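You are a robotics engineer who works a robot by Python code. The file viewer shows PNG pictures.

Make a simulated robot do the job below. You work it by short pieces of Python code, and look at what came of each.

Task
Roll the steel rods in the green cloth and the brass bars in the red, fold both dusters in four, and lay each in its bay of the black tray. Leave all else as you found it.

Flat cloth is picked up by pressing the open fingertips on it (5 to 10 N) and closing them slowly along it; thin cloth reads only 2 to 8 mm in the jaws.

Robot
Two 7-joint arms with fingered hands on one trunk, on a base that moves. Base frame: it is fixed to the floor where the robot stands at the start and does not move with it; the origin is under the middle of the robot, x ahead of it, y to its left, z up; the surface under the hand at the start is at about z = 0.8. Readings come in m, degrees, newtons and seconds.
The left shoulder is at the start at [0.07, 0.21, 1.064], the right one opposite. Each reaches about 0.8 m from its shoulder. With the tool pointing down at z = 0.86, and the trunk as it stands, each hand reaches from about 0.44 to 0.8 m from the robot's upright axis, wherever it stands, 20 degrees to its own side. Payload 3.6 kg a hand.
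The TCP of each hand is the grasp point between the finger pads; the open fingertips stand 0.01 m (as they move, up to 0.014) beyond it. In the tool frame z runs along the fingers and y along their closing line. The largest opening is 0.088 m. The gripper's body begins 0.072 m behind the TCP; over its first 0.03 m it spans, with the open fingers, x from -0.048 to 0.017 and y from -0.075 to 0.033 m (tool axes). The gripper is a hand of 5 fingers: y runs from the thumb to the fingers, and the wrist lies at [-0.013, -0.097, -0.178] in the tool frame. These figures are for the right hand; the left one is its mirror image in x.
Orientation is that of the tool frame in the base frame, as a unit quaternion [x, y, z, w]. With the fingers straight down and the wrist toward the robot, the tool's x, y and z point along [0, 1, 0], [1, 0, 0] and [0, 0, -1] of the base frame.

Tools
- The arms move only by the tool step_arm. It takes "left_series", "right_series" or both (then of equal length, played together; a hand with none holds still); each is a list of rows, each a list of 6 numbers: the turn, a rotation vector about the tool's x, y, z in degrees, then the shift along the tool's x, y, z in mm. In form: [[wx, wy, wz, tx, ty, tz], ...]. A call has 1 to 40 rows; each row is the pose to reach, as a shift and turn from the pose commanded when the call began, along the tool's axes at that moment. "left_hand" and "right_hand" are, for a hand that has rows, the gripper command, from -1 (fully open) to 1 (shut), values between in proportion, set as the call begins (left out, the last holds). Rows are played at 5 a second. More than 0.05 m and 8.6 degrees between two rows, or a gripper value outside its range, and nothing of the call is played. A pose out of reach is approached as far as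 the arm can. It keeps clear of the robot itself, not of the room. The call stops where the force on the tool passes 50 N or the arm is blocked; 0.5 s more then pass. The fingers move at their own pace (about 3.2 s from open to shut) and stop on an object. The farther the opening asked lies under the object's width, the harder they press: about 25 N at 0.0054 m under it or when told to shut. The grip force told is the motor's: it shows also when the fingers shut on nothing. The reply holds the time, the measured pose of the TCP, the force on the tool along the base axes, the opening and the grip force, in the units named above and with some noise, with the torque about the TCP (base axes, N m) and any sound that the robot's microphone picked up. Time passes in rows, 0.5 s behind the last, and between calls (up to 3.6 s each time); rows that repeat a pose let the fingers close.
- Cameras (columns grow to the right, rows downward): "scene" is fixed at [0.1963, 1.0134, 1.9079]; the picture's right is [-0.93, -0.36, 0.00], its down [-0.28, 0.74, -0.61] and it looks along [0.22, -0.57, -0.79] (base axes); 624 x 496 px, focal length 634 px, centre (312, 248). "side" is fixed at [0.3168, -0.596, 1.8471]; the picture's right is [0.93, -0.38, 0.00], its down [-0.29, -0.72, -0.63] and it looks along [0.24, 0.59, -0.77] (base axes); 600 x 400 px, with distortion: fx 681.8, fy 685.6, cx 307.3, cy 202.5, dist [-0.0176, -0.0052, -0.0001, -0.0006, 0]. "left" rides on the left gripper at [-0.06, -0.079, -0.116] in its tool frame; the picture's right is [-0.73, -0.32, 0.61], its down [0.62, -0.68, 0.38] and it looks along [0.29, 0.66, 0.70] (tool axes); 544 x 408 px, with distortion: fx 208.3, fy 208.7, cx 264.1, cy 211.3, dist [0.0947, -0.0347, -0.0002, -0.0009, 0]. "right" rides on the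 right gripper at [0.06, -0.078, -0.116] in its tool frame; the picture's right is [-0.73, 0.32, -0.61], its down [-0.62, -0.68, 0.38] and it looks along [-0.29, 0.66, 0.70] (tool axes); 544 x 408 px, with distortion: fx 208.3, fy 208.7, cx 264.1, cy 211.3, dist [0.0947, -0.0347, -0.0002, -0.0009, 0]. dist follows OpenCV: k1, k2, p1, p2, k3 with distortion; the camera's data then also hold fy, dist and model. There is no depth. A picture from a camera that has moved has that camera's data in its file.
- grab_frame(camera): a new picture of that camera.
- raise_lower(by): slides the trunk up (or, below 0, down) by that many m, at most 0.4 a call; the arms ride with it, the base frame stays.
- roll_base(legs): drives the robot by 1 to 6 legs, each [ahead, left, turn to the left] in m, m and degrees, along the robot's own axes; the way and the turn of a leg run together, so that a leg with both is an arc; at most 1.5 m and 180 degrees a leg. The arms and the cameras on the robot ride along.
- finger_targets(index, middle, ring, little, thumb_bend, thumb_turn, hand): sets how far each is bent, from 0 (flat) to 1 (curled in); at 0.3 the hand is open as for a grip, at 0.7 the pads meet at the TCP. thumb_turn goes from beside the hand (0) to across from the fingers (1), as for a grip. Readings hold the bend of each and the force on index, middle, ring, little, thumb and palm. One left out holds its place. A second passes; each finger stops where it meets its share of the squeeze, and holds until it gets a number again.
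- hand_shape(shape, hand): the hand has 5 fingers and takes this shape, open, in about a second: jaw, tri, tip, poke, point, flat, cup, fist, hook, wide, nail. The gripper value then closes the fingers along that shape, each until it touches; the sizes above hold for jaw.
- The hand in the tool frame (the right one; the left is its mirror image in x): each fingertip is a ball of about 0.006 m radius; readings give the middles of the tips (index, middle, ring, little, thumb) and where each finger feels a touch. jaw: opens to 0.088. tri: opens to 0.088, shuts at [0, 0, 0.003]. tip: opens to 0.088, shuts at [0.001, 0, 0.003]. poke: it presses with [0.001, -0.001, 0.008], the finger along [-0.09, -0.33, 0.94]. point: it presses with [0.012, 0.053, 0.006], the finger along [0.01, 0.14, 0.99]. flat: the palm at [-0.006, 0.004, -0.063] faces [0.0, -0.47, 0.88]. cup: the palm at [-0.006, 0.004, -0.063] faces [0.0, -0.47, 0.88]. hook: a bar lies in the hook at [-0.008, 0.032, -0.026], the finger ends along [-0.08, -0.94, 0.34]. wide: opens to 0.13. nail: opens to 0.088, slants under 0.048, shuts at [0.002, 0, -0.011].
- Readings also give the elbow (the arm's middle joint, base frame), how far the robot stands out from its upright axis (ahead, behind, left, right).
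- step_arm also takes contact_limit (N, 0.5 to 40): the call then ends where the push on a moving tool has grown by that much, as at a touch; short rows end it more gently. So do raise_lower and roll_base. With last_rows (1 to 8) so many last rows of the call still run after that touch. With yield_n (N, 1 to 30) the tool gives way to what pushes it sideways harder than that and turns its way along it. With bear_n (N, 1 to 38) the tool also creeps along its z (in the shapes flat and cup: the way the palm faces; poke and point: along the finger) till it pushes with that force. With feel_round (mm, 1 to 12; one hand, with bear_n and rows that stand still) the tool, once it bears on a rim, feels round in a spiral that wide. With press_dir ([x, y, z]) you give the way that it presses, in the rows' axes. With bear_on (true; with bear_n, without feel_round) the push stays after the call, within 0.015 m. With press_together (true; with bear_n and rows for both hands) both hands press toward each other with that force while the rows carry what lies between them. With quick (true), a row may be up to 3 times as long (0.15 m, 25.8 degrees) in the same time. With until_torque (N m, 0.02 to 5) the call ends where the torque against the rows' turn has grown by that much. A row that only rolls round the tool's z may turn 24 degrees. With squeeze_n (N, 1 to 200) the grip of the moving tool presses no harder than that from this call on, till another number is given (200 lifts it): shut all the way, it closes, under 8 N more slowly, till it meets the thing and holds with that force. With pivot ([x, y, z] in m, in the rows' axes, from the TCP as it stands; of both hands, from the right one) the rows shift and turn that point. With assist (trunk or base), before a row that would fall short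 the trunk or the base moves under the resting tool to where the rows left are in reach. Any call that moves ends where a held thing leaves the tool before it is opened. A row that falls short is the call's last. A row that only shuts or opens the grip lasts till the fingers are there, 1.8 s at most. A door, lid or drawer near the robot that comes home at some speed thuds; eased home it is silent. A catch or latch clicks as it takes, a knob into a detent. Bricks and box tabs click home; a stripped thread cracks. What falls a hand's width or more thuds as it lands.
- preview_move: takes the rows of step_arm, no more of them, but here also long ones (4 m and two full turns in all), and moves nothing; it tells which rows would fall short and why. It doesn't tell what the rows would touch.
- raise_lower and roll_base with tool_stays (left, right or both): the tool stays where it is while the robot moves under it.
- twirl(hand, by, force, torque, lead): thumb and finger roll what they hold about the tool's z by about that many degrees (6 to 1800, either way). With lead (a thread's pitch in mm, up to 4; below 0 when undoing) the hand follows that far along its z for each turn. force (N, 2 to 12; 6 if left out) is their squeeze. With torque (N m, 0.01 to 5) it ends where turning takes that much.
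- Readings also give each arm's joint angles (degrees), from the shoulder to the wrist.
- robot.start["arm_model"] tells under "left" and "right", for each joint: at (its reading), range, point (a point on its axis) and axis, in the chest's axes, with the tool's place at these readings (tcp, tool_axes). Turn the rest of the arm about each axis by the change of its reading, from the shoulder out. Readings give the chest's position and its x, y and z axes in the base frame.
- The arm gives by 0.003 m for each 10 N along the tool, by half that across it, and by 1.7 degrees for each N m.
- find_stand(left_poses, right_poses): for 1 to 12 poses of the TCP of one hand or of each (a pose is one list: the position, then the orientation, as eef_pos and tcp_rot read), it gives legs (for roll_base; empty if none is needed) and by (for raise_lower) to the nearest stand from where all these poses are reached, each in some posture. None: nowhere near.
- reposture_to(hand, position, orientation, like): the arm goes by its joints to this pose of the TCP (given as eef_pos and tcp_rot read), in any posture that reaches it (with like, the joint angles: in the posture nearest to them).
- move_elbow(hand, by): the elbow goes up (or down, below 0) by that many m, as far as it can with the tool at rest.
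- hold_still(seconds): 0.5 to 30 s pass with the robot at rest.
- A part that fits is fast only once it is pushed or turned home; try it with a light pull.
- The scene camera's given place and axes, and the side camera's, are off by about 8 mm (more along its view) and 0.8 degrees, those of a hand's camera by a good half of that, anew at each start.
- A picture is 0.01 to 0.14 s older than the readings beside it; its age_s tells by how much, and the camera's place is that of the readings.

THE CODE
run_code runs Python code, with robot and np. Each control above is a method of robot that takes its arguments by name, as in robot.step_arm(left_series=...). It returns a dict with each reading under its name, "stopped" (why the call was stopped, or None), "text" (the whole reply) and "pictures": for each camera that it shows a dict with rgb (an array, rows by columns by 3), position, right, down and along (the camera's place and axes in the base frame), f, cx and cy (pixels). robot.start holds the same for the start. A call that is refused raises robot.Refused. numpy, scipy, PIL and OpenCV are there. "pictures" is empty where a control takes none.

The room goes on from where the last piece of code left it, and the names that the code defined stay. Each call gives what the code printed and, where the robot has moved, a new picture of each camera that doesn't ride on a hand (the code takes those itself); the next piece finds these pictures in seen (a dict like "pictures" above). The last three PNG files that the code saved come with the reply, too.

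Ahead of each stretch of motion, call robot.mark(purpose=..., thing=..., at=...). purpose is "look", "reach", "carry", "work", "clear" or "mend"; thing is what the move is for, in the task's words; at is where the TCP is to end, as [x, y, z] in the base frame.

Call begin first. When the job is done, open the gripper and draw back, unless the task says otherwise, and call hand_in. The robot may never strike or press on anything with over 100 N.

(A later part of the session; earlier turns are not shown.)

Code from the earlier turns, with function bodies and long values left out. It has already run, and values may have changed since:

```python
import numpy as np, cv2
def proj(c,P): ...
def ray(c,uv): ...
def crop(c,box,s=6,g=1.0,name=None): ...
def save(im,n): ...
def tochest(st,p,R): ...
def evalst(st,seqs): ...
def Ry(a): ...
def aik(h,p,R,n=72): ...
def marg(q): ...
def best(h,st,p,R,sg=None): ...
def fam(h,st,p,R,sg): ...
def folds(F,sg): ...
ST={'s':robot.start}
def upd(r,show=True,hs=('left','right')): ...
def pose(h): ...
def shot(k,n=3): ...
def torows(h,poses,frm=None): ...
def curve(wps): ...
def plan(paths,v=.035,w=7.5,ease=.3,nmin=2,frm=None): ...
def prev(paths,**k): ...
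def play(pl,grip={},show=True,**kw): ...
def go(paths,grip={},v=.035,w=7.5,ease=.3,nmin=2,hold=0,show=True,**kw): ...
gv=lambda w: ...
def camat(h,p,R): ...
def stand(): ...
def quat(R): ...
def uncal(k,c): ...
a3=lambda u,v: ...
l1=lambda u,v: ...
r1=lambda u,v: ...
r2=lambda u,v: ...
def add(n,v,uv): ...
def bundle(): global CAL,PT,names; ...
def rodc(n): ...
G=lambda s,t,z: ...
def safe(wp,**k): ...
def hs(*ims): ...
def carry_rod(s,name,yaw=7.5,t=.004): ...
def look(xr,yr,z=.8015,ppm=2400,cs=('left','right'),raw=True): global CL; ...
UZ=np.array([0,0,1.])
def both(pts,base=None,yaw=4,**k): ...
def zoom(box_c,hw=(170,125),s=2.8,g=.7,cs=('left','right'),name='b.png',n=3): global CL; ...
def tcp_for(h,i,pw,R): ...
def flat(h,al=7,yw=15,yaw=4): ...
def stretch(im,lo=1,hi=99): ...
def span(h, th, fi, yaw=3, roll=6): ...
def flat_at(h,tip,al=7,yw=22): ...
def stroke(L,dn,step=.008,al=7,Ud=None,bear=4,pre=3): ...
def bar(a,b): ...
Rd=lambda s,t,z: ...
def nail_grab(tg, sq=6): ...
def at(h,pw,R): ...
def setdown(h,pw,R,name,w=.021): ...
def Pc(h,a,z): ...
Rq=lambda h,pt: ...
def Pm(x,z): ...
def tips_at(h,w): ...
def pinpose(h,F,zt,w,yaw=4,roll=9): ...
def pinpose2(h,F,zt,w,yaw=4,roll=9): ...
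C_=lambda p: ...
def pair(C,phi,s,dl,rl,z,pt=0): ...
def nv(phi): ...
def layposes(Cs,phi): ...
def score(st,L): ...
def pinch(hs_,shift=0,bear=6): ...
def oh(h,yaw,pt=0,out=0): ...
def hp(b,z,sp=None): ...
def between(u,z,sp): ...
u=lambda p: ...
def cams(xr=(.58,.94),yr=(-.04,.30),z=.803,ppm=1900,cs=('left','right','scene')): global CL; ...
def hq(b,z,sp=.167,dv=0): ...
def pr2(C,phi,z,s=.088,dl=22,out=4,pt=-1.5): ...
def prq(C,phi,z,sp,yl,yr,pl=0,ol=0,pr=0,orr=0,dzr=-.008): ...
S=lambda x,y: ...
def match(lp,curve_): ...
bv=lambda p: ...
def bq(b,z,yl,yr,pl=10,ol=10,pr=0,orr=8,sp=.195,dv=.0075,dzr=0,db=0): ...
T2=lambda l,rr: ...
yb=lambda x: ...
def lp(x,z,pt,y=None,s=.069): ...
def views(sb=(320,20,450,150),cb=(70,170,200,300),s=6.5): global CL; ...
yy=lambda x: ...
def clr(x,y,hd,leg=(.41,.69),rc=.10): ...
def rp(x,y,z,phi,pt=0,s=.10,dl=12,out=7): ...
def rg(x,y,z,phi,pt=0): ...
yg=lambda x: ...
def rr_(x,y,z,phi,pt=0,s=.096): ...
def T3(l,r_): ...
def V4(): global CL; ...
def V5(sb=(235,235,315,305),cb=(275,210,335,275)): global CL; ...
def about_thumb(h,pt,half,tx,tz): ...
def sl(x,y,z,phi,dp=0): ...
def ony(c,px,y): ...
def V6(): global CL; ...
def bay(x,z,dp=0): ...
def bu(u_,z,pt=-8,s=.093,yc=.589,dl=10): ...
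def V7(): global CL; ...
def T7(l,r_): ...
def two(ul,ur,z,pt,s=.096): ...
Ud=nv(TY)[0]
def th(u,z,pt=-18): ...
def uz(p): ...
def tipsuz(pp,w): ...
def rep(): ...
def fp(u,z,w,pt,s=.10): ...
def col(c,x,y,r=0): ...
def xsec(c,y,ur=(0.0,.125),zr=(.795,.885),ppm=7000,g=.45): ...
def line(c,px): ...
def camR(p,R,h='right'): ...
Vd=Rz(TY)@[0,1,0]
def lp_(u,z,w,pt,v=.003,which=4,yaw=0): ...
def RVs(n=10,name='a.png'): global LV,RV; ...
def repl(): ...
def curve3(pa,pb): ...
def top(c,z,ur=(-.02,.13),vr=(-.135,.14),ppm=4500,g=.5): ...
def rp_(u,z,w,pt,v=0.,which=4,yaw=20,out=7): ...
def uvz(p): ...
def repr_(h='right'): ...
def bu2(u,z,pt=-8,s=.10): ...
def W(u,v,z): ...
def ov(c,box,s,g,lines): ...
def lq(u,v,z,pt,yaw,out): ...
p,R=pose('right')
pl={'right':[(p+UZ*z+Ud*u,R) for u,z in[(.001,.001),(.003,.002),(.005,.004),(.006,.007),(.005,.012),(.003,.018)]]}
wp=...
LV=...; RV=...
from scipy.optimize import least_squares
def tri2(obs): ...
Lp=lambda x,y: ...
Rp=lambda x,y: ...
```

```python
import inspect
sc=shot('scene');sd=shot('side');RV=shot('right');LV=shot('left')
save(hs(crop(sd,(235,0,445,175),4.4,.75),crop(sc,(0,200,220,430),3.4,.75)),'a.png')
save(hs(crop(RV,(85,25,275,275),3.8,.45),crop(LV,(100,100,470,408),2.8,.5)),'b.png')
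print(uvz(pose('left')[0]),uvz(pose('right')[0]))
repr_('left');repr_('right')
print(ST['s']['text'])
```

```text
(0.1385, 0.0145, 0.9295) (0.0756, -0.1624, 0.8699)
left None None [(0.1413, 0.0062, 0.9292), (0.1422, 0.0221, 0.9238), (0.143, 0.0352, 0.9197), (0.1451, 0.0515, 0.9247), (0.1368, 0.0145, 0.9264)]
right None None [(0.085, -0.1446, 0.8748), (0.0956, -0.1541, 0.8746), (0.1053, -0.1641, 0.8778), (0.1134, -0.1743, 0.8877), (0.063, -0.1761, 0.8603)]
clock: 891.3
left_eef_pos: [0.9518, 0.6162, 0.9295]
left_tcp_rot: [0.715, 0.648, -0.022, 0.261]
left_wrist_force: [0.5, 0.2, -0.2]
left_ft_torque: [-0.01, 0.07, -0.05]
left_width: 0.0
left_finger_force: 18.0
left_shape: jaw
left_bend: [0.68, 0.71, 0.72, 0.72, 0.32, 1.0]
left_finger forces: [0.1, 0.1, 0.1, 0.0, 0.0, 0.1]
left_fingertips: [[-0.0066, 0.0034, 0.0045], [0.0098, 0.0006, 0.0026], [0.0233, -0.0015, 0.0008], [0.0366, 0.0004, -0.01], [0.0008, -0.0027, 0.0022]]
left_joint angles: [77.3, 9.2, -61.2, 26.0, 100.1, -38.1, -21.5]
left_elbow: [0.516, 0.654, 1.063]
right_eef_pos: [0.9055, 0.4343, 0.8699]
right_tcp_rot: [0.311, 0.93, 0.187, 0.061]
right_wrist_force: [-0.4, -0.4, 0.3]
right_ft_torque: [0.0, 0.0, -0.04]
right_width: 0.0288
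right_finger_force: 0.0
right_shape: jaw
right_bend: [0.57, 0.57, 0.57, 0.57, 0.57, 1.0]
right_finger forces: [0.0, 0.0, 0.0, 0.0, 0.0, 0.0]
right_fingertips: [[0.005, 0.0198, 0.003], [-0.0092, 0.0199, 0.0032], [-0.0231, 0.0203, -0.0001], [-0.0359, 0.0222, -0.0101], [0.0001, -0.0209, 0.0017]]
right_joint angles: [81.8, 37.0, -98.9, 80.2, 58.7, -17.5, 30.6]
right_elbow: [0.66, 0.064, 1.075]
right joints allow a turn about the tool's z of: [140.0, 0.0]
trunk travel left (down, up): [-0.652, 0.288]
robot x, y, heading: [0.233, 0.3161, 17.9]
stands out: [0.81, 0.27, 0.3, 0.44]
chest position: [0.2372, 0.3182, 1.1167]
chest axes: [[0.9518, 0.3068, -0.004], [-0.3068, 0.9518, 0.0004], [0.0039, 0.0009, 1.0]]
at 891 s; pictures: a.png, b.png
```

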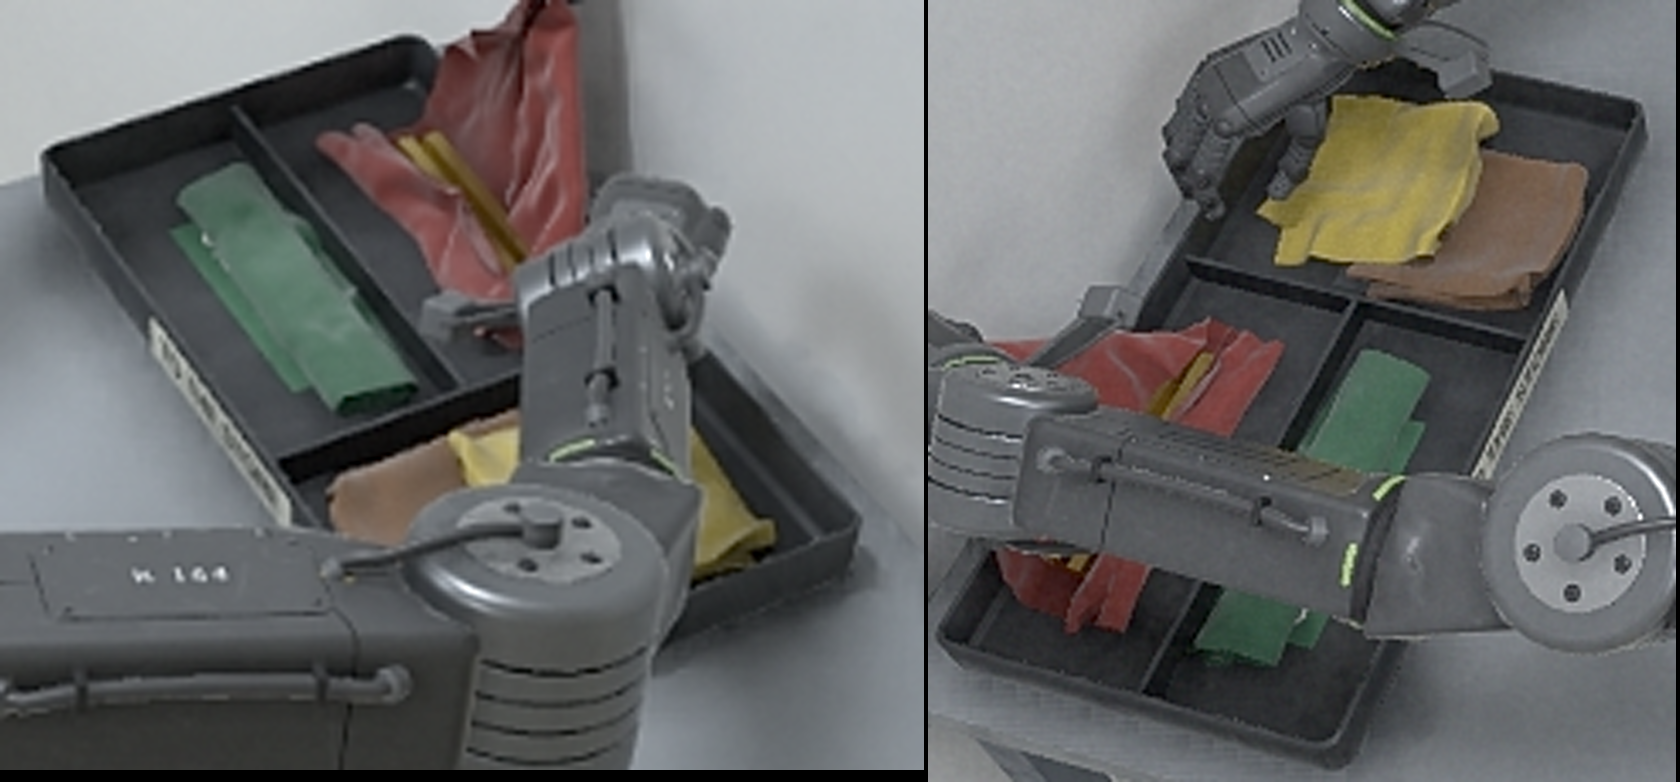

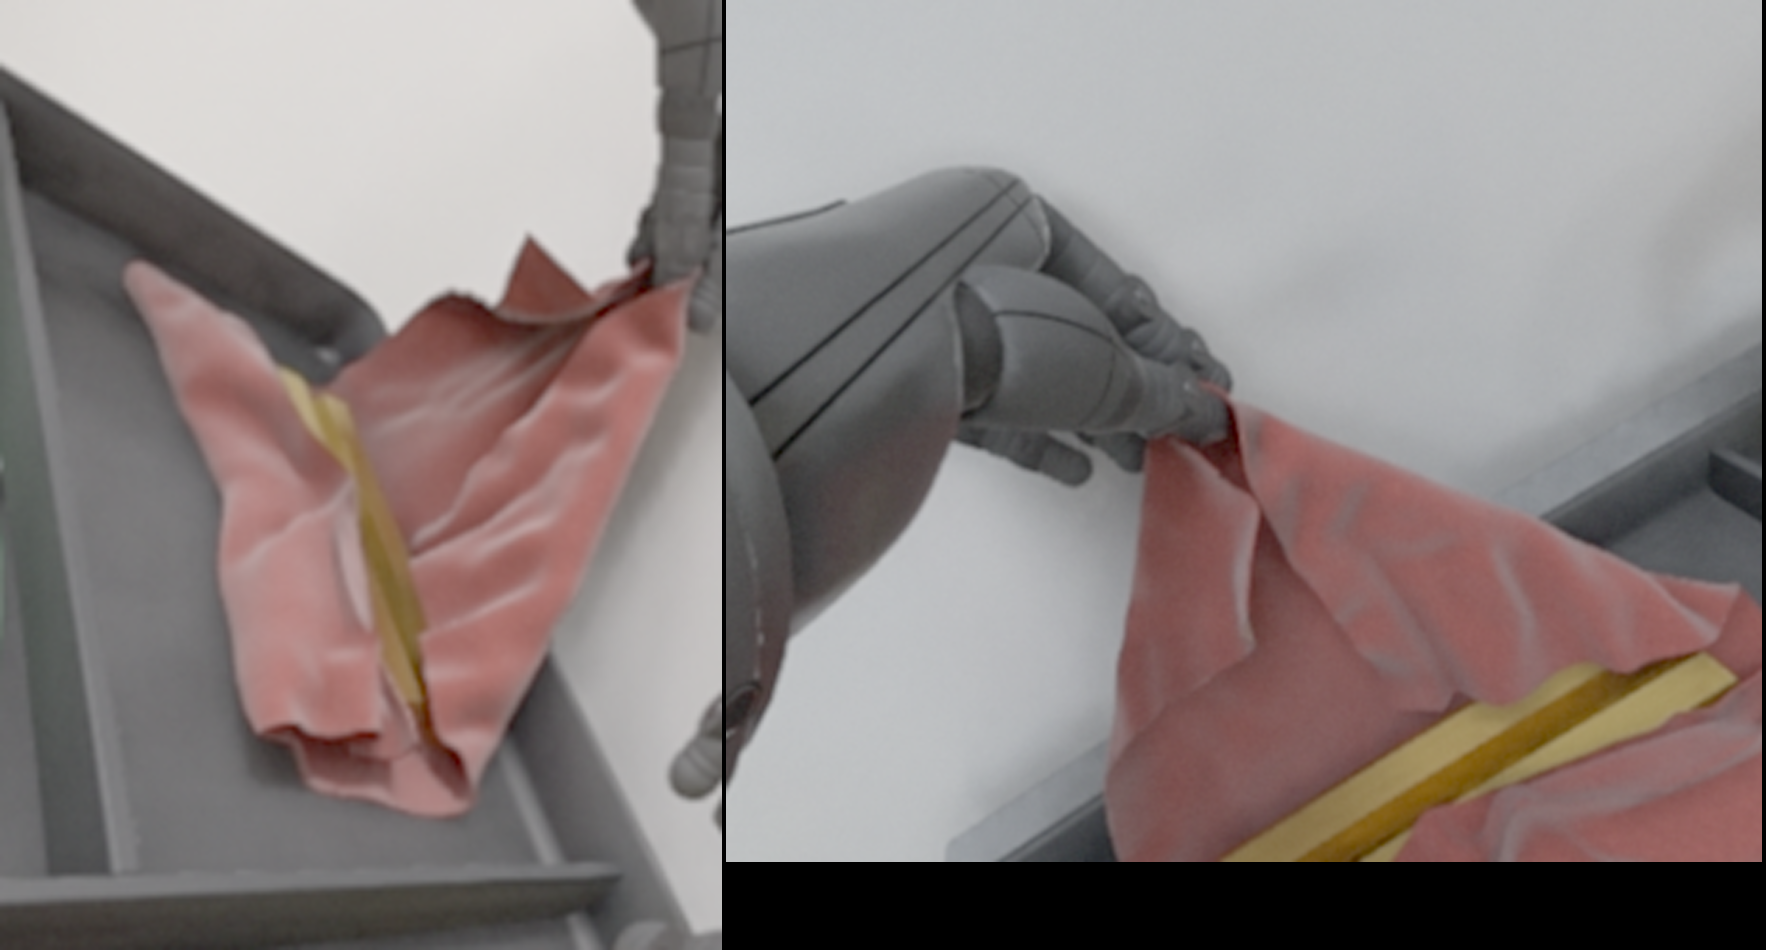

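```python
RV=shot('right',6);LV=shot('left',6)
save(crop(RV,(160,70,280,245),6,.55),'a.png')
save(crop(LV,(220,220,480,408),5.5,.7),'b.png')
print(uvz(LV['position']),uvz(RV['position']))
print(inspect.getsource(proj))
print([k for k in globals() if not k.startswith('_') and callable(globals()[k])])
```

```text
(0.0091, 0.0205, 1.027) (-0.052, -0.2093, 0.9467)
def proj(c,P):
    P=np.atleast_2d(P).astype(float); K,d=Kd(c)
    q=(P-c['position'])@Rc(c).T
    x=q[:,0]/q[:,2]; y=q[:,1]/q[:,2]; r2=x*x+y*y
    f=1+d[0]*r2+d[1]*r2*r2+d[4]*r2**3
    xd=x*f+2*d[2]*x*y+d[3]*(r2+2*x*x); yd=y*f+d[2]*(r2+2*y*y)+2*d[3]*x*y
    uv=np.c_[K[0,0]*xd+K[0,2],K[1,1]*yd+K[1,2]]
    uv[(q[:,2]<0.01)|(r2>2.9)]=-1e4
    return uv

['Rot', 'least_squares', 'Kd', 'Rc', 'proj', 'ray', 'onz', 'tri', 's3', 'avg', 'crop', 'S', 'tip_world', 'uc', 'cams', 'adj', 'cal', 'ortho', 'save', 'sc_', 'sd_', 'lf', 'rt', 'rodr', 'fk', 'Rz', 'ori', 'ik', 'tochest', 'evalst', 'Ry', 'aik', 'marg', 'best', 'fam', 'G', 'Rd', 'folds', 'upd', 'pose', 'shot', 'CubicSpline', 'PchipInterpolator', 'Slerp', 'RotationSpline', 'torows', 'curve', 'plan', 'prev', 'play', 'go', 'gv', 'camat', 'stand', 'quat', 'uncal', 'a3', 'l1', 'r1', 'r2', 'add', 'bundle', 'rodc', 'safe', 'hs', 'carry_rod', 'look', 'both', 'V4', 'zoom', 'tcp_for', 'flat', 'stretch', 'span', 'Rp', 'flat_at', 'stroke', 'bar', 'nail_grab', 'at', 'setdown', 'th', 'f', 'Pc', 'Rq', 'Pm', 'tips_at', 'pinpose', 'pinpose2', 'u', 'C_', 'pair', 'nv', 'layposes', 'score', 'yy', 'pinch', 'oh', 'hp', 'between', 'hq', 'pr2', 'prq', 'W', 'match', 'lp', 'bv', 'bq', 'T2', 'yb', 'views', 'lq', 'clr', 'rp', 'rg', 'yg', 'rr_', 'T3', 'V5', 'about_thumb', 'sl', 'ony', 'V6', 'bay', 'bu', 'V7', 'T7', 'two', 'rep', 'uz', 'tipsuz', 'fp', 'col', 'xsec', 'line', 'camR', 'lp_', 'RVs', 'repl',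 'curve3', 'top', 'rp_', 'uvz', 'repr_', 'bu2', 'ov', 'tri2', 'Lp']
at 891 s; pictures: a.png, b.png
```

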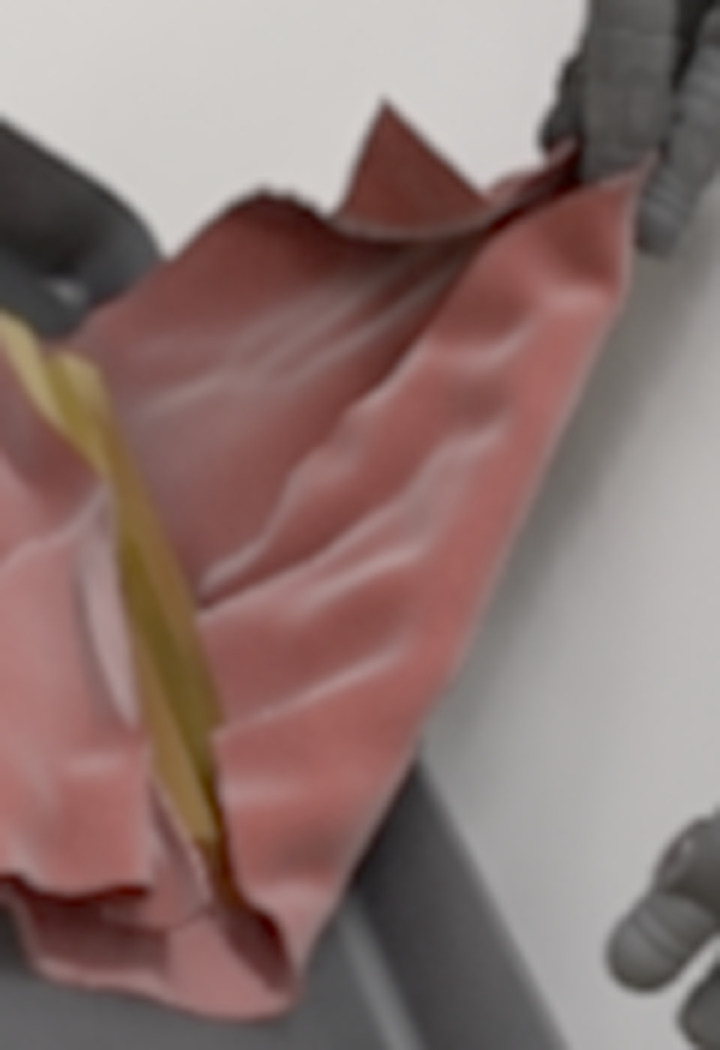

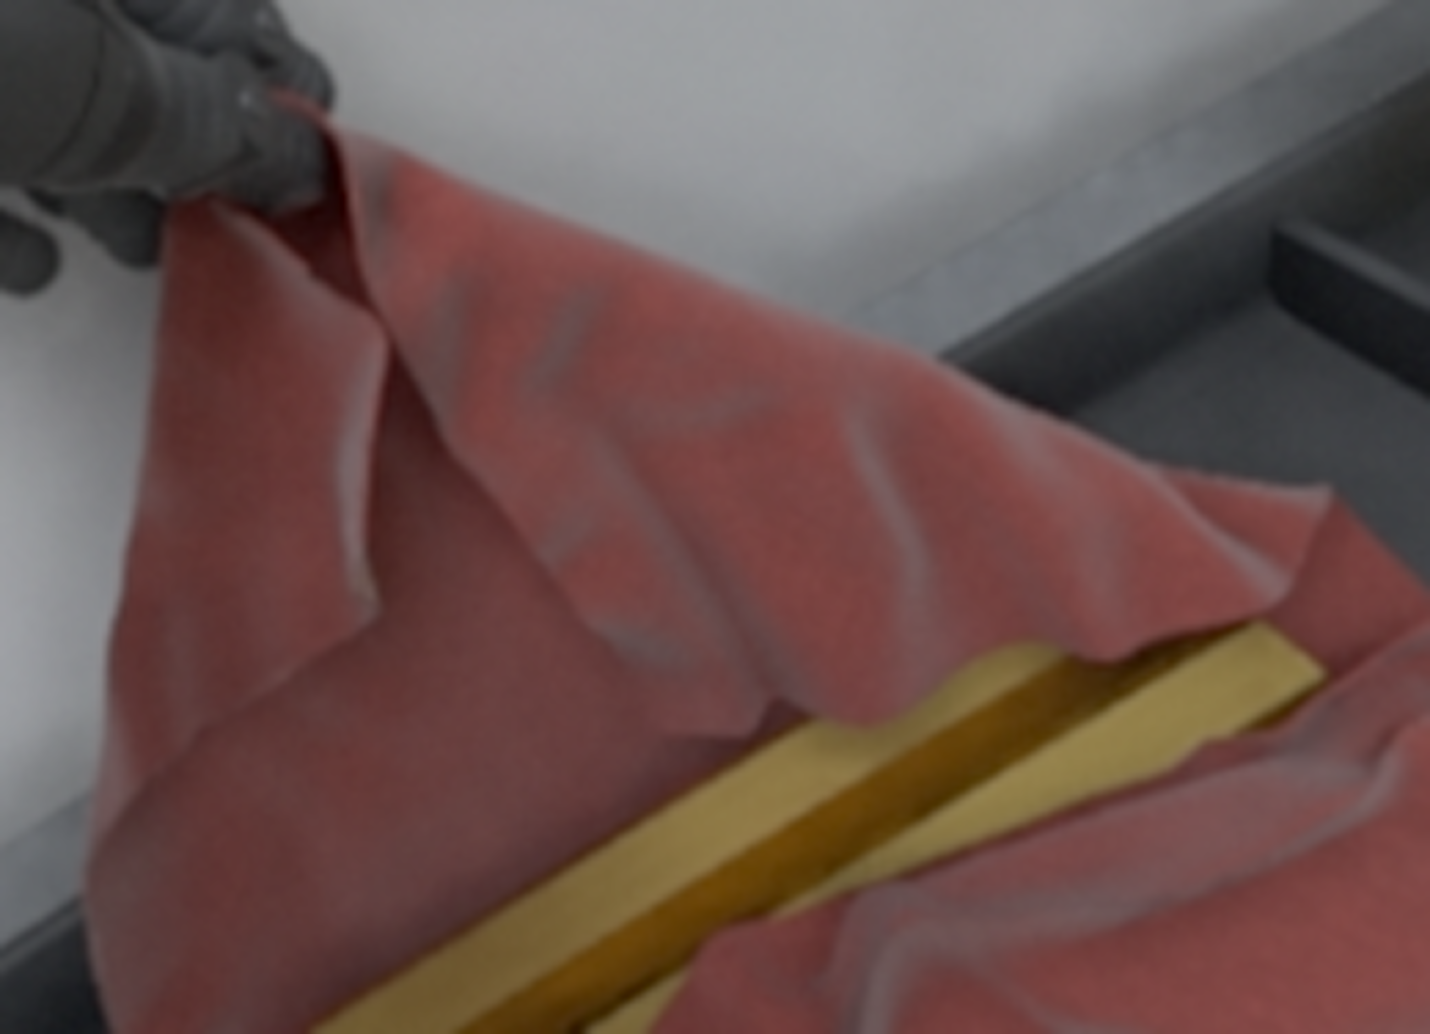

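```python
hl=np.array([(335,130),(352,240),(385,335),(445,445),(520,535),(595,630),(668,728)])/5.5+(220,220)
hr=np.array([(650,158),(575,185),(485,235),(440,295),(400,365),(350,405),(300,460),(255,540),(195,590)])/6+(160,70)
t=np.linspace(0,1,300);hri=np.c_[[np.interp(t,np.linspace(0,1,len(hr)),hr[:,k]) for k in (0,1)]].T
for p in hl:
    o=LV['position'];d=ray(LV,*p) if len(inspect.signature(ray).parameters)==3 else ray(LV,p)
    d=np.array(d).reshape(-1)[-3:]
    Ps=o+np.outer(np.linspace(.1,.3,400),d/np.linalg.norm(d));q=proj(RV,Ps)
    D=np.linalg.norm(q[:,None]-hri[None],axis=2);i,j=np.unravel_index(D.argmin(),D.shape)
    print(p.round(1),uvz(Ps[i]),D.min().round(2),hri[j].round(1))
print(tri2([(LV,np.array((1115,660))/5.5+(220,220)),(RV,np.array((235,830))/6+(160,70)))]) if 0 else '')
print(inspect.getsource(ray))
```

```text
Traceback (most recent call last):
  File "code363", line 10
    print(tri2([(LV,np.array((1115,660))/5.5+(220,220)),(RV,np.array((235,830))/6+(160,70)))]) if 0 else '')
                                                                                           ^
SyntaxError: closing parenthesis ')' does not match opening parenthesis '['
at 891 s; pictures: none, as the robot has not moved
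```

```python
hl=np.array([(335,130),(352,240),(385,335),(445,445),(520,535),(595,630),(668,728)])/5.5+(220,220)
hr=np.array([(650,158),(575,185),(485,235),(440,295),(400,365),(350,405),(300,460),(255,540),(195,590)])/6+(160,70)
t=np.linspace(0,1,300);hri=np.c_[[np.interp(t,np.linspace(0,1,len(hr)),hr[:,k]) for k in (0,1)]].T
for p in hl:
    o=LV['position'];d=ray(LV,*p) if len(inspect.signature(ray).parameters)==3 else ray(LV,p)
    d=np.array(d).reshape(-1)[-3:]
    Ps=o+np.outer(np.linspace(.1,.3,400),d/np.linalg.norm(d));q=proj(RV,Ps)
    D=np.linalg.norm(q[:,None]-hri[None],axis=2);i,j=np.unravel_index(D.argmin(),D.shape)
    print(p.round(1),uvz(Ps[i]),D.min().round(2),hri[j].round(1))
```

```text
[280.9 243.6] (0.127, 0.0045, 0.9314) 0.04 [263.7  98. ]
[284.  263.6] (0.1223, 0.0091, 0.9179) 0.21 [251.6 103.2]
[290.  280.9] (0.1174, 0.0111, 0.9053) 0.22 [241.5 108.8]
[300.9 300.9] (0.1178, 0.0102, 0.8799) 0.1 [229.1 126.6]
[314.5 317.3] (0.1125, 0.0065, 0.862) 0.12 [218.1 137.8]
[328.2 334.5] (0.1099, 0.0024, 0.837) 0.1 [206.  153.7]
[341.5 352.4] (0.105, -0.0012, 0.8132) 0.03 [193.3 167.7]
at 891 s; pictures: none, as the robot has not moved
```

```python
def epi(c1,pts,c2,pts2,rng=(.08,.35)):
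    t=np.linspace(0,1,400);ci=np.c_[[np.interp(t,np.linspace(0,1,len(pts2)),pts2[:,k]) for k in (0,1)]].T
    for p in pts:
        o=c1['position'];d=ray(c1,p)[0]
        Ps=o+np.outer(np.linspace(*rng,600),d);q=proj(c2,Ps)
        D=np.linalg.norm(q[:,None]-ci[None],axis=2);i,j=np.unravel_index(D.argmin(),D.shape)
        print(p.round(1),uvz(Ps[i]),D.min().round(2),ci[j].round(1))
el=np.array([(775,700),(830,722),(880,722),(940,680),(1010,645),(1070,655),(1115,660),(1200,635),(1275,610),(1335,488)])/5.5+(220,220)
er=np.array([(197,610),(210,670),(222,725),(213,738),(222,800),(235,880),(280,935),(295,980),(295,1005)])/6+(160,70)
epi(LV,el,RV,er)
print('diag')
dl=np.array([(400,155),(600,235),(800,310),(920,355),(1050,420),(1150,465)])/5.5+(220,220)
dr=np.array([(650,158),(625,300),(540,490),(450,690),(360,865),(300,965)])/6+(160,70)
epi(LV,dl,RV,dr)
# overlay guide lines
im=crop(RV,(130,70,280,245),6,.55);im2=crop(LV,(220,220,480,408),5,.7)
for (u_,z_,col_) in [(.108,.835,(0,255,0)),(.088,.818,(0,255,255)),(.07,.818,(255,255,0))]:
    Ps=np.array([W(u_,v_,z_) for v_ in np.arange(-.1,.061,.02)])
    for q in (proj(RV,Ps)-(130,70))*6: cv2.circle(im,tuple(int(x) for x in q),3,col_,-1)
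    for q in (proj(LV,Ps)-(220,220))*5: cv2.circle(im2,tuple(int(x) for x in q),3,col_,-1)
save(im,'a.png');save(im2,'b.png')
```

```text
[360.9 347.3] (0.1011, -0.0179, 0.8116) 0.08 [194.  176.9]
[370.9 351.3] (0.0916, -0.0209, 0.8202) 1.07 [192.8 171.7]
[380.  351.3] (0.0872, -0.026, 0.8235) 1.55 [192.8 171.7]
[390.9 343.6] (0.0877, -0.0369, 0.823) 0.03 [194.3 178.5]
[403.6 337.3] (0.09, -0.0512, 0.8142) 0.02 [195.5 193.3]
[414.5 339.1] (0.0802, -0.0515, 0.8284) 0.06 [195.2 182.8]
[422.7 340. ] (0.0755, -0.0535, 0.8336) 0.05 [194.6 179.7]
[438.2 335.5] (0.0726, -0.0637, 0.8347) 0.03 [195.8 185.4]
[451.8 330.9] (0.0724, -0.076, 0.829) 0.06 [196.3 198.3]
[462.7 308.7] (0.0838, -0.1035, 0.8172) 0.01 [207.7 229. ]
diag
[292.7 248.2] (0.1423, -0.0051, 0.9086) 0.06 [261.8 125.2]
[329.1 262.7] (0.1328, -0.0276, 0.8829) 0.08 [251.  149.4]
[365.5 276.4] (0.1221, -0.0509, 0.8583) 0.09 [239.8 174.4]
[387.3 284.5] (0.1152, -0.0649, 0.8438) 0.11 [232.4 190. ]
[410.9 296.4] (0.1082, -0.0805, 0.8226) 0.15 [221.5 211.2]
[429.1 304.5] (0.1014, -0.0917, 0.8099) 0.06 [213.4 225.2]
at 891 s; pictures: a.png, b.png
```

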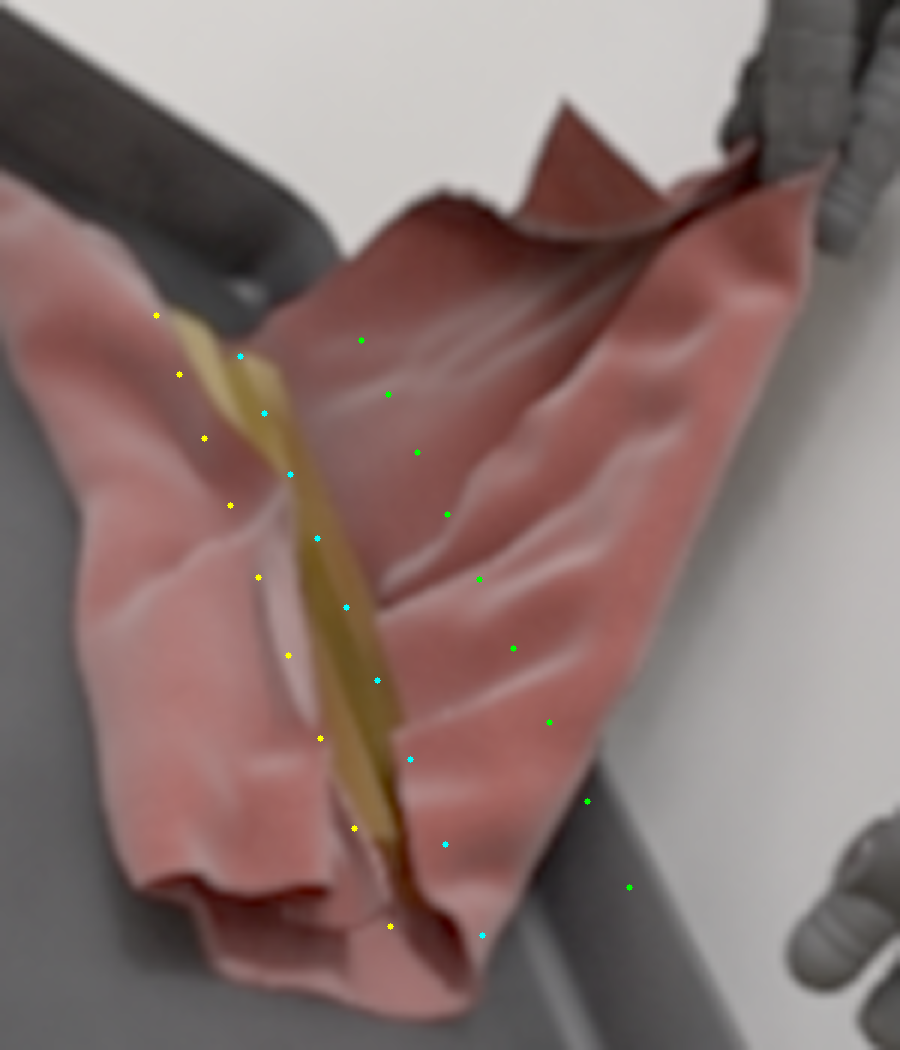

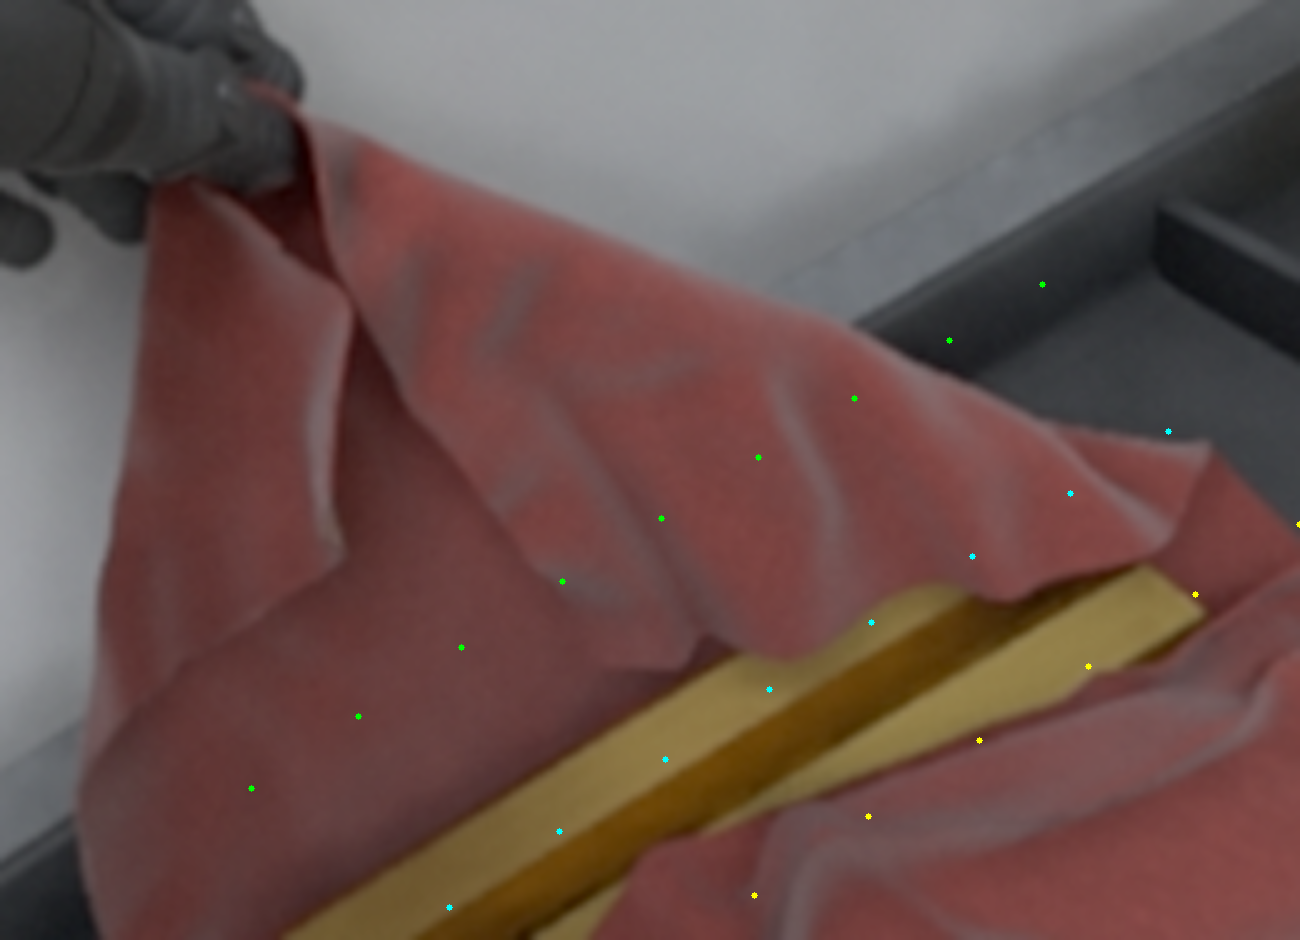

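```python
print([ (j['range']) for j in robot.start['arm_model']['right']['joints']] if 'joints' in robot.start['arm_model']['right'] else robot.start['arm_model']['right'])
Tm=np.array([Ud,Vd,UZ]) # rows
def hand_pts(h,p,R,w):
    m=1 if h=='right' else -1
    pts=[]
    for x,zt in ((.005,.003),(-.009,.003),(-.023,0),(-.036,-.01)):
        pts+=[((x*m,.006+w/2,zt),.006),((x*m*1.05,.018+w/2.3,zt-.02),.007),((x*m*1.1,.026+w/3,zt-.042),.008),((x*m*1.1,.018,-.075),.010),((x*m*1.1,.0,-.105),.014)]
    pts+=[((0,-.006-w/2,.003),.006),((0,-.02-w/2.5,-.02),.008),((0,-.032-w/4,-.045),.010),((0,-.04,-.075),.016),((-.012*m,-.04,-.11),.03),((-.013*m,-.07,-.145),.035),((-.013*m,-.097,-.178),.04),((.06*m,-.078,-.116),.022)]
    return np.array([p+R@np.array(a) for a,r in pts]),np.array([r for a,r in pts])
def hclear(pl_,pr__,wl=0,wr=.03):
    A,ra=hand_pts('left',*pl_,wl);B,rb=hand_pts('right',*pr__,wr)
    D=np.linalg.norm(A[:,None]-B[None],axis=2)-ra[:,None]-rb[None]
    return round(D.min(),3),round((B[-5:,2]-rb[-5:]).min(),3)
for yaw,pt,out in [(69,-37,-30),(60,-37,-20),(55,-35,-20),(50,-35,-15),(45,-35,-15),(60,-30,-25),(75,-30,-30),(40,-35,-10)]:
    R=oh('right',yaw,pt,out);p=W(.101,-.024,.842)
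    r=robot.preview_move(right_series=torows('right',[(p,R)]))
    tp=[uvz(p+R@np.array(t)) for t in [[.005,.022,.003],[-.009,.022,.003],[-.023,.022,0],[-.036,.023,-.010],[0,-.022,.003]]]
    print(yaw,pt,out,'y',(Tm@R[:,1]).round(2),'z',(Tm@R[:,2]).round(2),hclear(pose('left'),(p,R)),'\n   ',tp,'\n   ',r['text'][:260].replace('\n',' | '))
```

```text
{'at': [112.82, 39.61, -107.93, 108.32, -110.19, 68.56, -105.67], 'range': [[-66.0, 170.0], [-23.0, 147.0], [-147.0, 147.0], [2.0, 144.0], [-164.0, 164.0], [-81.0, 81.0], [-172.0, 172.0]], 'point': [[0.0676, -0.1432, 0.0002], [0.0676, -0.2112, 0.0001], [0.1329, -0.2699, 0.0277], [0.305, -0.3855, 0.0908], [0.37, -0.3129, 0.0857], [0.4535, -0.1354, 0.0583], [0.4867, -0.1354, 0.0145]], 'axis': [[0.0, -1.0, -0.0008], [0.3899, 0.0008, -0.9208], [0.7094, -0.6379, 0.2998], [-0.1902, 0.2364, 0.9529], [0.4213, 0.8963, -0.1383], [-0.7666, 0.2705, -0.5823], [0.605, 0.0007, -0.7962]], 'slides': [False, False, False, False, False, False, False], 'tcp': [0.5511, -0.1227, -0.1191], 'tool_axes': [[0.0, 1.0, 0.0008], [1.0, 0.0, 0.004], [0.004, 0.0008, -1.0]]}
69 -37 -30 y [0.08 0.85 0.52] z [ 0.62  0.36 -0.69] (np.float64(0.037), np.float64(0.83)) 
    [(0.1008, -0.0023, 0.8489), (0.1117, -0.0077, 0.8559), (0.1207, -0.0141, 0.865), (0.1246, -0.0219, 0.8789), (0.101, -0.0416, 0.8285)] 
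    every row is in reach | right fingertips at the last pose, as now bent (base frame): [[0.916, 0.596, 0.848], [0.927, 0.592, 0.855], [0.936, 0.586, 0.864], [0.941, 0.58, 0.879], [0.919, 0.559, 0.83]]
60 -37 -20 y [0.29 0.77 0.57] z [ 0.57  0.33 -0.75] (np.float64(0.037), np.float64(0.842)) 
    [(0.1053, -0.0033, 0.8505), (0.1161, -0.0109, 0.8553), (0.1251, -0.0195, 0.8623), (0.1297, -0.0292, 0.8748), (0.0963, -0.04, 0.8273)] 
    every row is in reach | right fingertips at the last pose, as now bent (base frame): [[0.92, 0.596, 0.85], [0.931, 0.589, 0.854], [0.941, 0.581, 0.861], [0.946, 0.573, 0.875], [0.914, 0.56, 0.829]]
55 -35 -20 y [0.38 0.75 0.54] z [ 0.58  0.26 -0.77] (np.float64(0.036), np.float64(0.847)) 
    [(0.1075, -0.0037, 0.8498), (0.1176, -0.0122, 0.8546), (0.1258, -0.0214, 0.8617), (0.1297, -0.0312, 0.8744), (0.0944, -0.0398, 0.8278)] 
    every row is in reach | right fingertips at the last pose, as now bent (base frame): [[0.922, 0.596, 0.849], [0.933, 0.588, 0.854], [0.942, 0.58, 0.861], [0.947, 0.571, 0.874], [0.912, 0.561, 0.829]]
50 -35 -15 y [0.48 0.68 0.55] z [ 0.56  0.25 -0.79] (np.float64(0.038), np.float64(0.853)) 
    [(0.1098, -0.0048, 0.8505), (0.1193, -0.0144, 0.8541), (0.1271, -0.0248, 0.8601), (0.1309, -0.0356, 0.872), (0.0922, -0.0382, 0.8274)] 
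    every row is in reach | right fingertips at the last pose, as now bent (base frame): [[0.924, 0.595, 0.85], [0.934, 0.586, 0.853], [0.943, 0.577, 0.859], [0.948, 0.567, 0.872], [0.91, 0.562, 0.829]]
45 -35 -15 y [0.54 0.64 0.55] z [ 0.58  0.2  -0.79] (np.float64(0.038), np.float64(0.853)) 
    [(0.1114, -0.0057, 0.8505), (0.1201, -0.0161, 0.8541), (0.127, -0.0271, 0.8601), (0.1298, -0.0381, 0.872), (0.091, -0.0374, 0.8274)] 
    every row is in reach | right fingertips at the last pose, as now bent (base frame): [[0.925, 0.594, 0.85], [0.935, 0.585, 0.853], [0.943, 0.574, 0.859], [0.947, 0.564, 0.872], [0.909, 0.563, 0.829]]
60 -30 -25 y [0.33 0.83 0.45] z [ 0.59  0.2  -0.78] (np.float64(0.032), np.float64(0.85)) 
    [(0.1063, -0.0026, 0.8475), (0.1166, -0.0099, 0.8534), (0.1252, -0.0178, 0.8617), (0.1293, -0.0258, 0.8755), (0.0955, -0.0416, 0.8297)] 
    every row is in reach | right fingertips at the last pose, as now bent (base frame): [[0.921, 0.596, 0.847], [0.932, 0.59, 0.853], [0.941, 0.583, 0.861], [0.946, 0.576, 0.875], [0.914, 0.559, 0.831]]
75 -30 -30 y [0.07 0.9  0.43] z [ 0.58  0.32 -0.75] (np.float64(0.031), np.float64(0.843)) 
    [(0.1001, -0.0018, 0.8468), (0.1115, -0.006, 0.8538), (0.1211, -0.0111, 0.863), (0.126, -0.0173, 0.8775), (0.1013, -0.0428, 0.8302)] 
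    every row is in reach | right fingertips at the last pose, as now bent (base frame): [[0.915, 0.597, 0.846], [0.927, 0.593, 0.853], [0.937, 0.589, 0.862], [0.942, 0.584, 0.877], [0.919, 0.558, 0.832]]
40 -35 -10 y [0.62 0.55 0.56] z [ 0.55  0.21 -0.81] (np.float64(0.038), np.float64(0.859)) 
    [(0.1134, -0.0073, 0.8511), (0.1213, -0.0186, 0.8536), (0.1275, -0.0306, 0.8584), (0.1298, -0.0426, 0.8693), (0.0891, -0.0354, 0.8272)] 
    every row is in reach | right fingertips at the last pose, as now bent (base frame): [[0.927, 0.593, 0.85], [0.936, 0.582, 0.853], [0.944, 0.571, 0.858], [0.948, 0.56, 0.869], [0.907, 0.564, 0.829]]
at 891 s; pictures: scene, side
```

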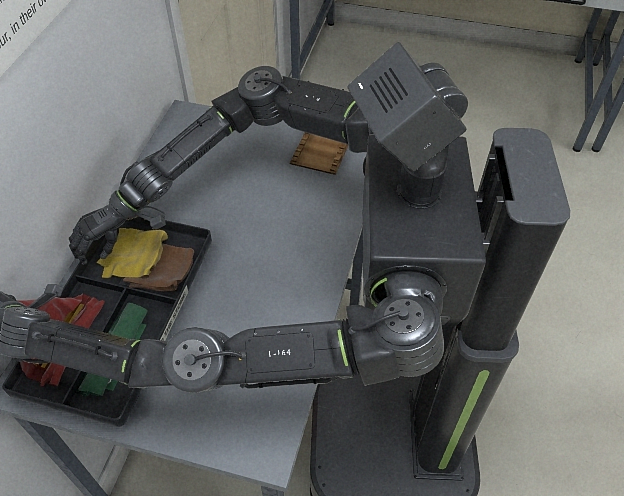

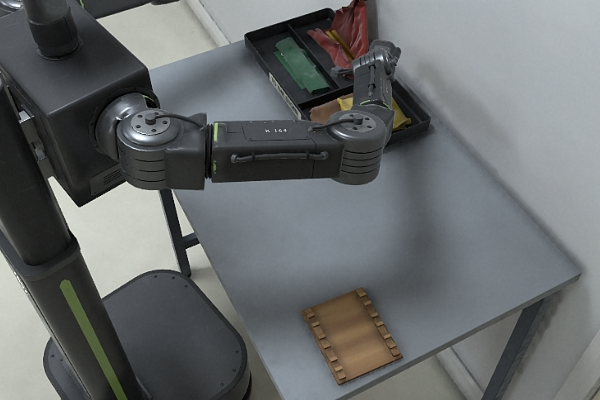

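```python
Rw=oh('right',60,-30,-25);pw=W(.104,-.023,.840)
pre=pw-.022*Rw[:,2]
wp={'right':[(W(.072,-.09,.876),oh('right',57,-27,-14)),(pre,Rw)]}
print(uvz(pre),[hclear(pose('left'),q,wr=.04) for q in wp['right']+[(pw,Rw)]])
if safe(wp,v=.025):
    robot.mark(purpose='reach',thing='red cloth',at=list(pw))
    go(wp,{'right':gv(.040)},v=.025)
    repr_('right')
    RV=shot('right');LV=shot('left')
    save(crop(RV,(100,60,400,330),4,.55),'a.png');save(crop(LV,(220,200,500,408),4.5,.7),'b.png')
```

```text
(0.0911, -0.0273, 0.8573) [(np.float64(0.085), np.float64(0.905)), (np.float64(0.032), np.float64(0.866)), (np.float64(0.027), np.float64(0.848))]
t 894.2 stopped: None
  right [0.9087 0.572  0.8579] ypr [ 73.9 -27.1 -28.4] F [-0.4, -0.6, -1.8] w 0.0398 g 0.0 [0.0, 0.1, 0.0, 0.1, 0.0, 0.1] q [71.8, 13.7, -88.4, 61.9, 18.0, -19.3, 35.1]
right None None [(0.0984, -0.0012, 0.8653), (0.1087, -0.008, 0.8706), (0.1169, -0.0164, 0.8799), (0.1218, -0.0237, 0.8943), (0.0843, -0.0468, 0.8447)]
at 894 s; pictures: scene, side, a.png, b.png
```

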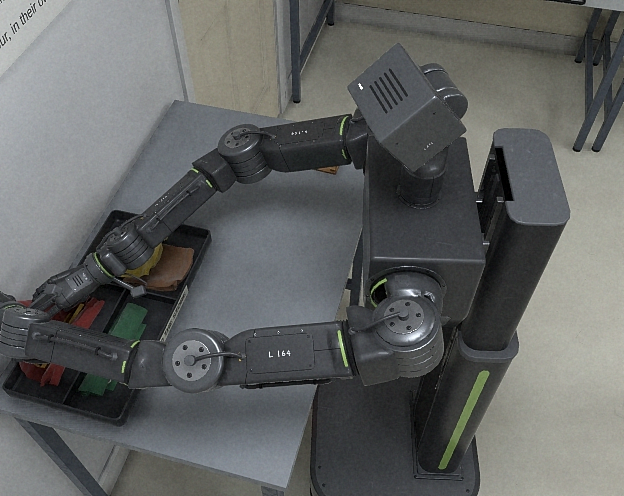

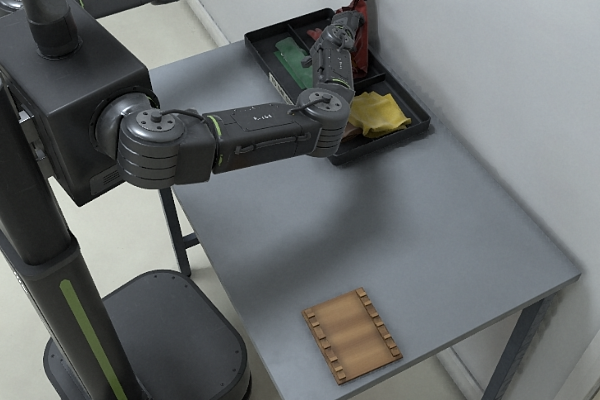

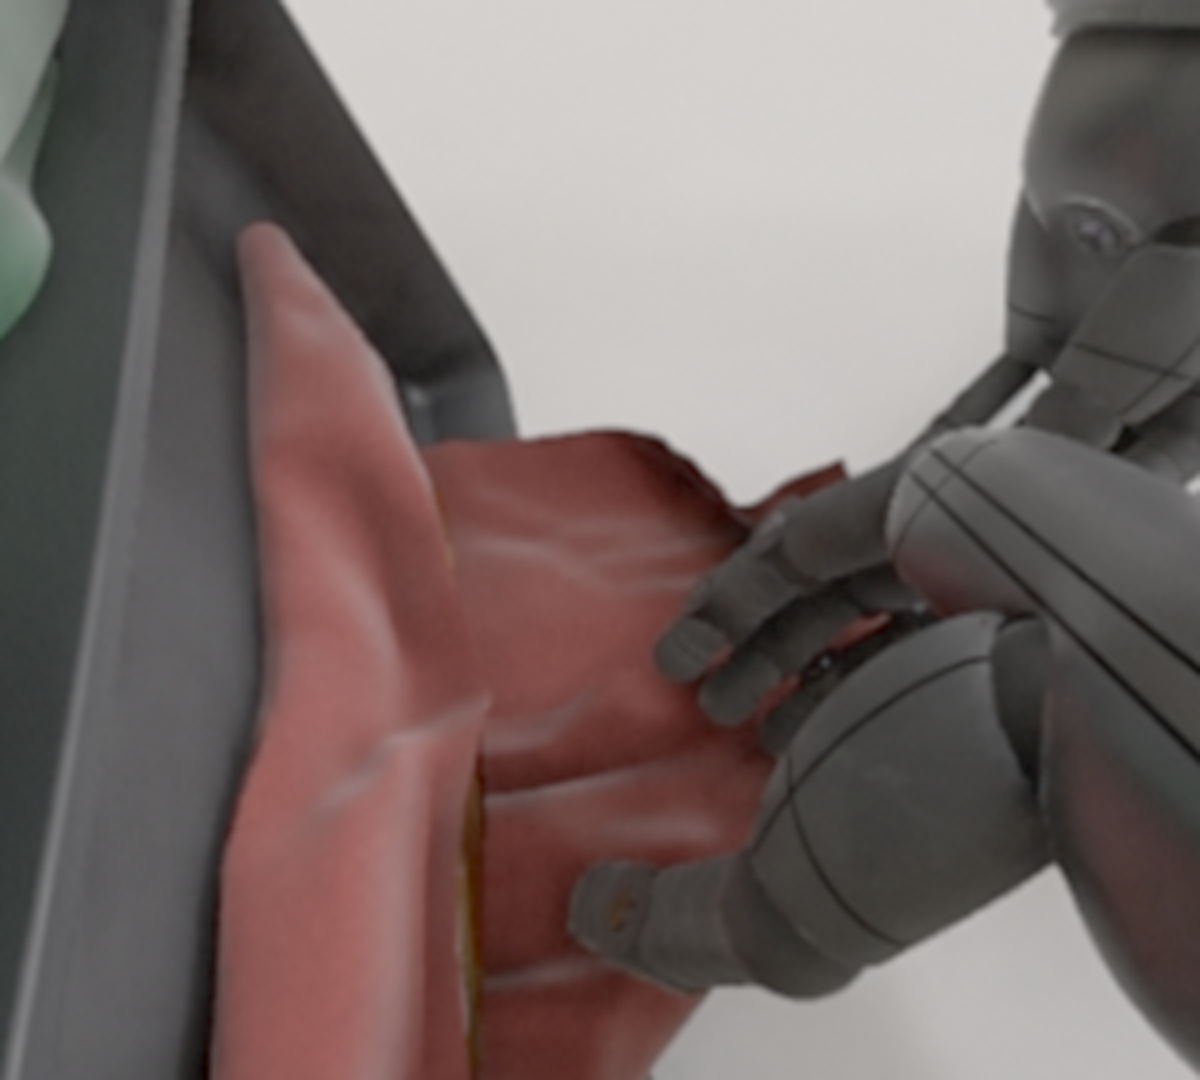

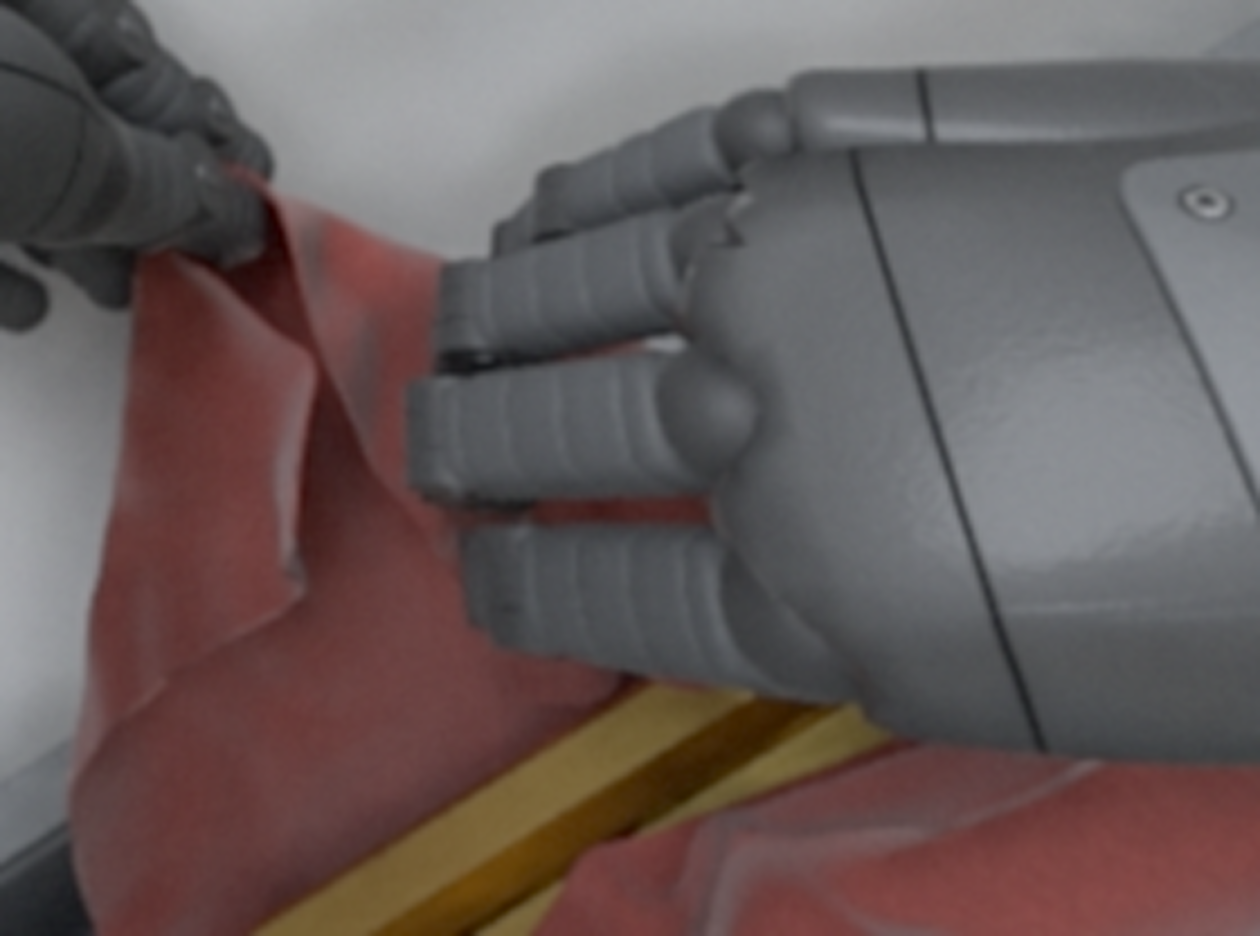

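```python
pw=W(.105,-.0225,.8395)
go({'right':[(pw,Rw)]},v=.008,contact_limit=4,hold=2)
repr_('right');print(ST['s']['left_wrist_force'])
RV=shot('right');LV=shot('left')
save(crop(RV,(100,100,400,370),4,.55),'a.png');save(crop(LV,(220,200,500,408),4.5,.7),'b.png')
```

```text
t 895.7 stopped: None
  right [0.9217 0.5764 0.8396] ypr [ 74.  -27.  -28.4] F [-0.9, -0.7, 0.1] w 0.0398 g 0.0 [0.0, 0.0, 0.1, 0.0, 0.1, 0.0] q [70.9, 9.9, -89.2, 53.1, 18.7, -14.0, 34.1]
right [-0.53, -0.76, -0.08] None [(0.1117, 0.002, 0.847), (0.122, -0.0048, 0.8523), (0.1302, -0.0131, 0.8616), (0.1351, -0.0204, 0.8759), (0.0977, -0.0437, 0.8264)]
[0.3, -0.1, -1.0]
at 896 s; pictures: scene, side, a.png, b.png
```

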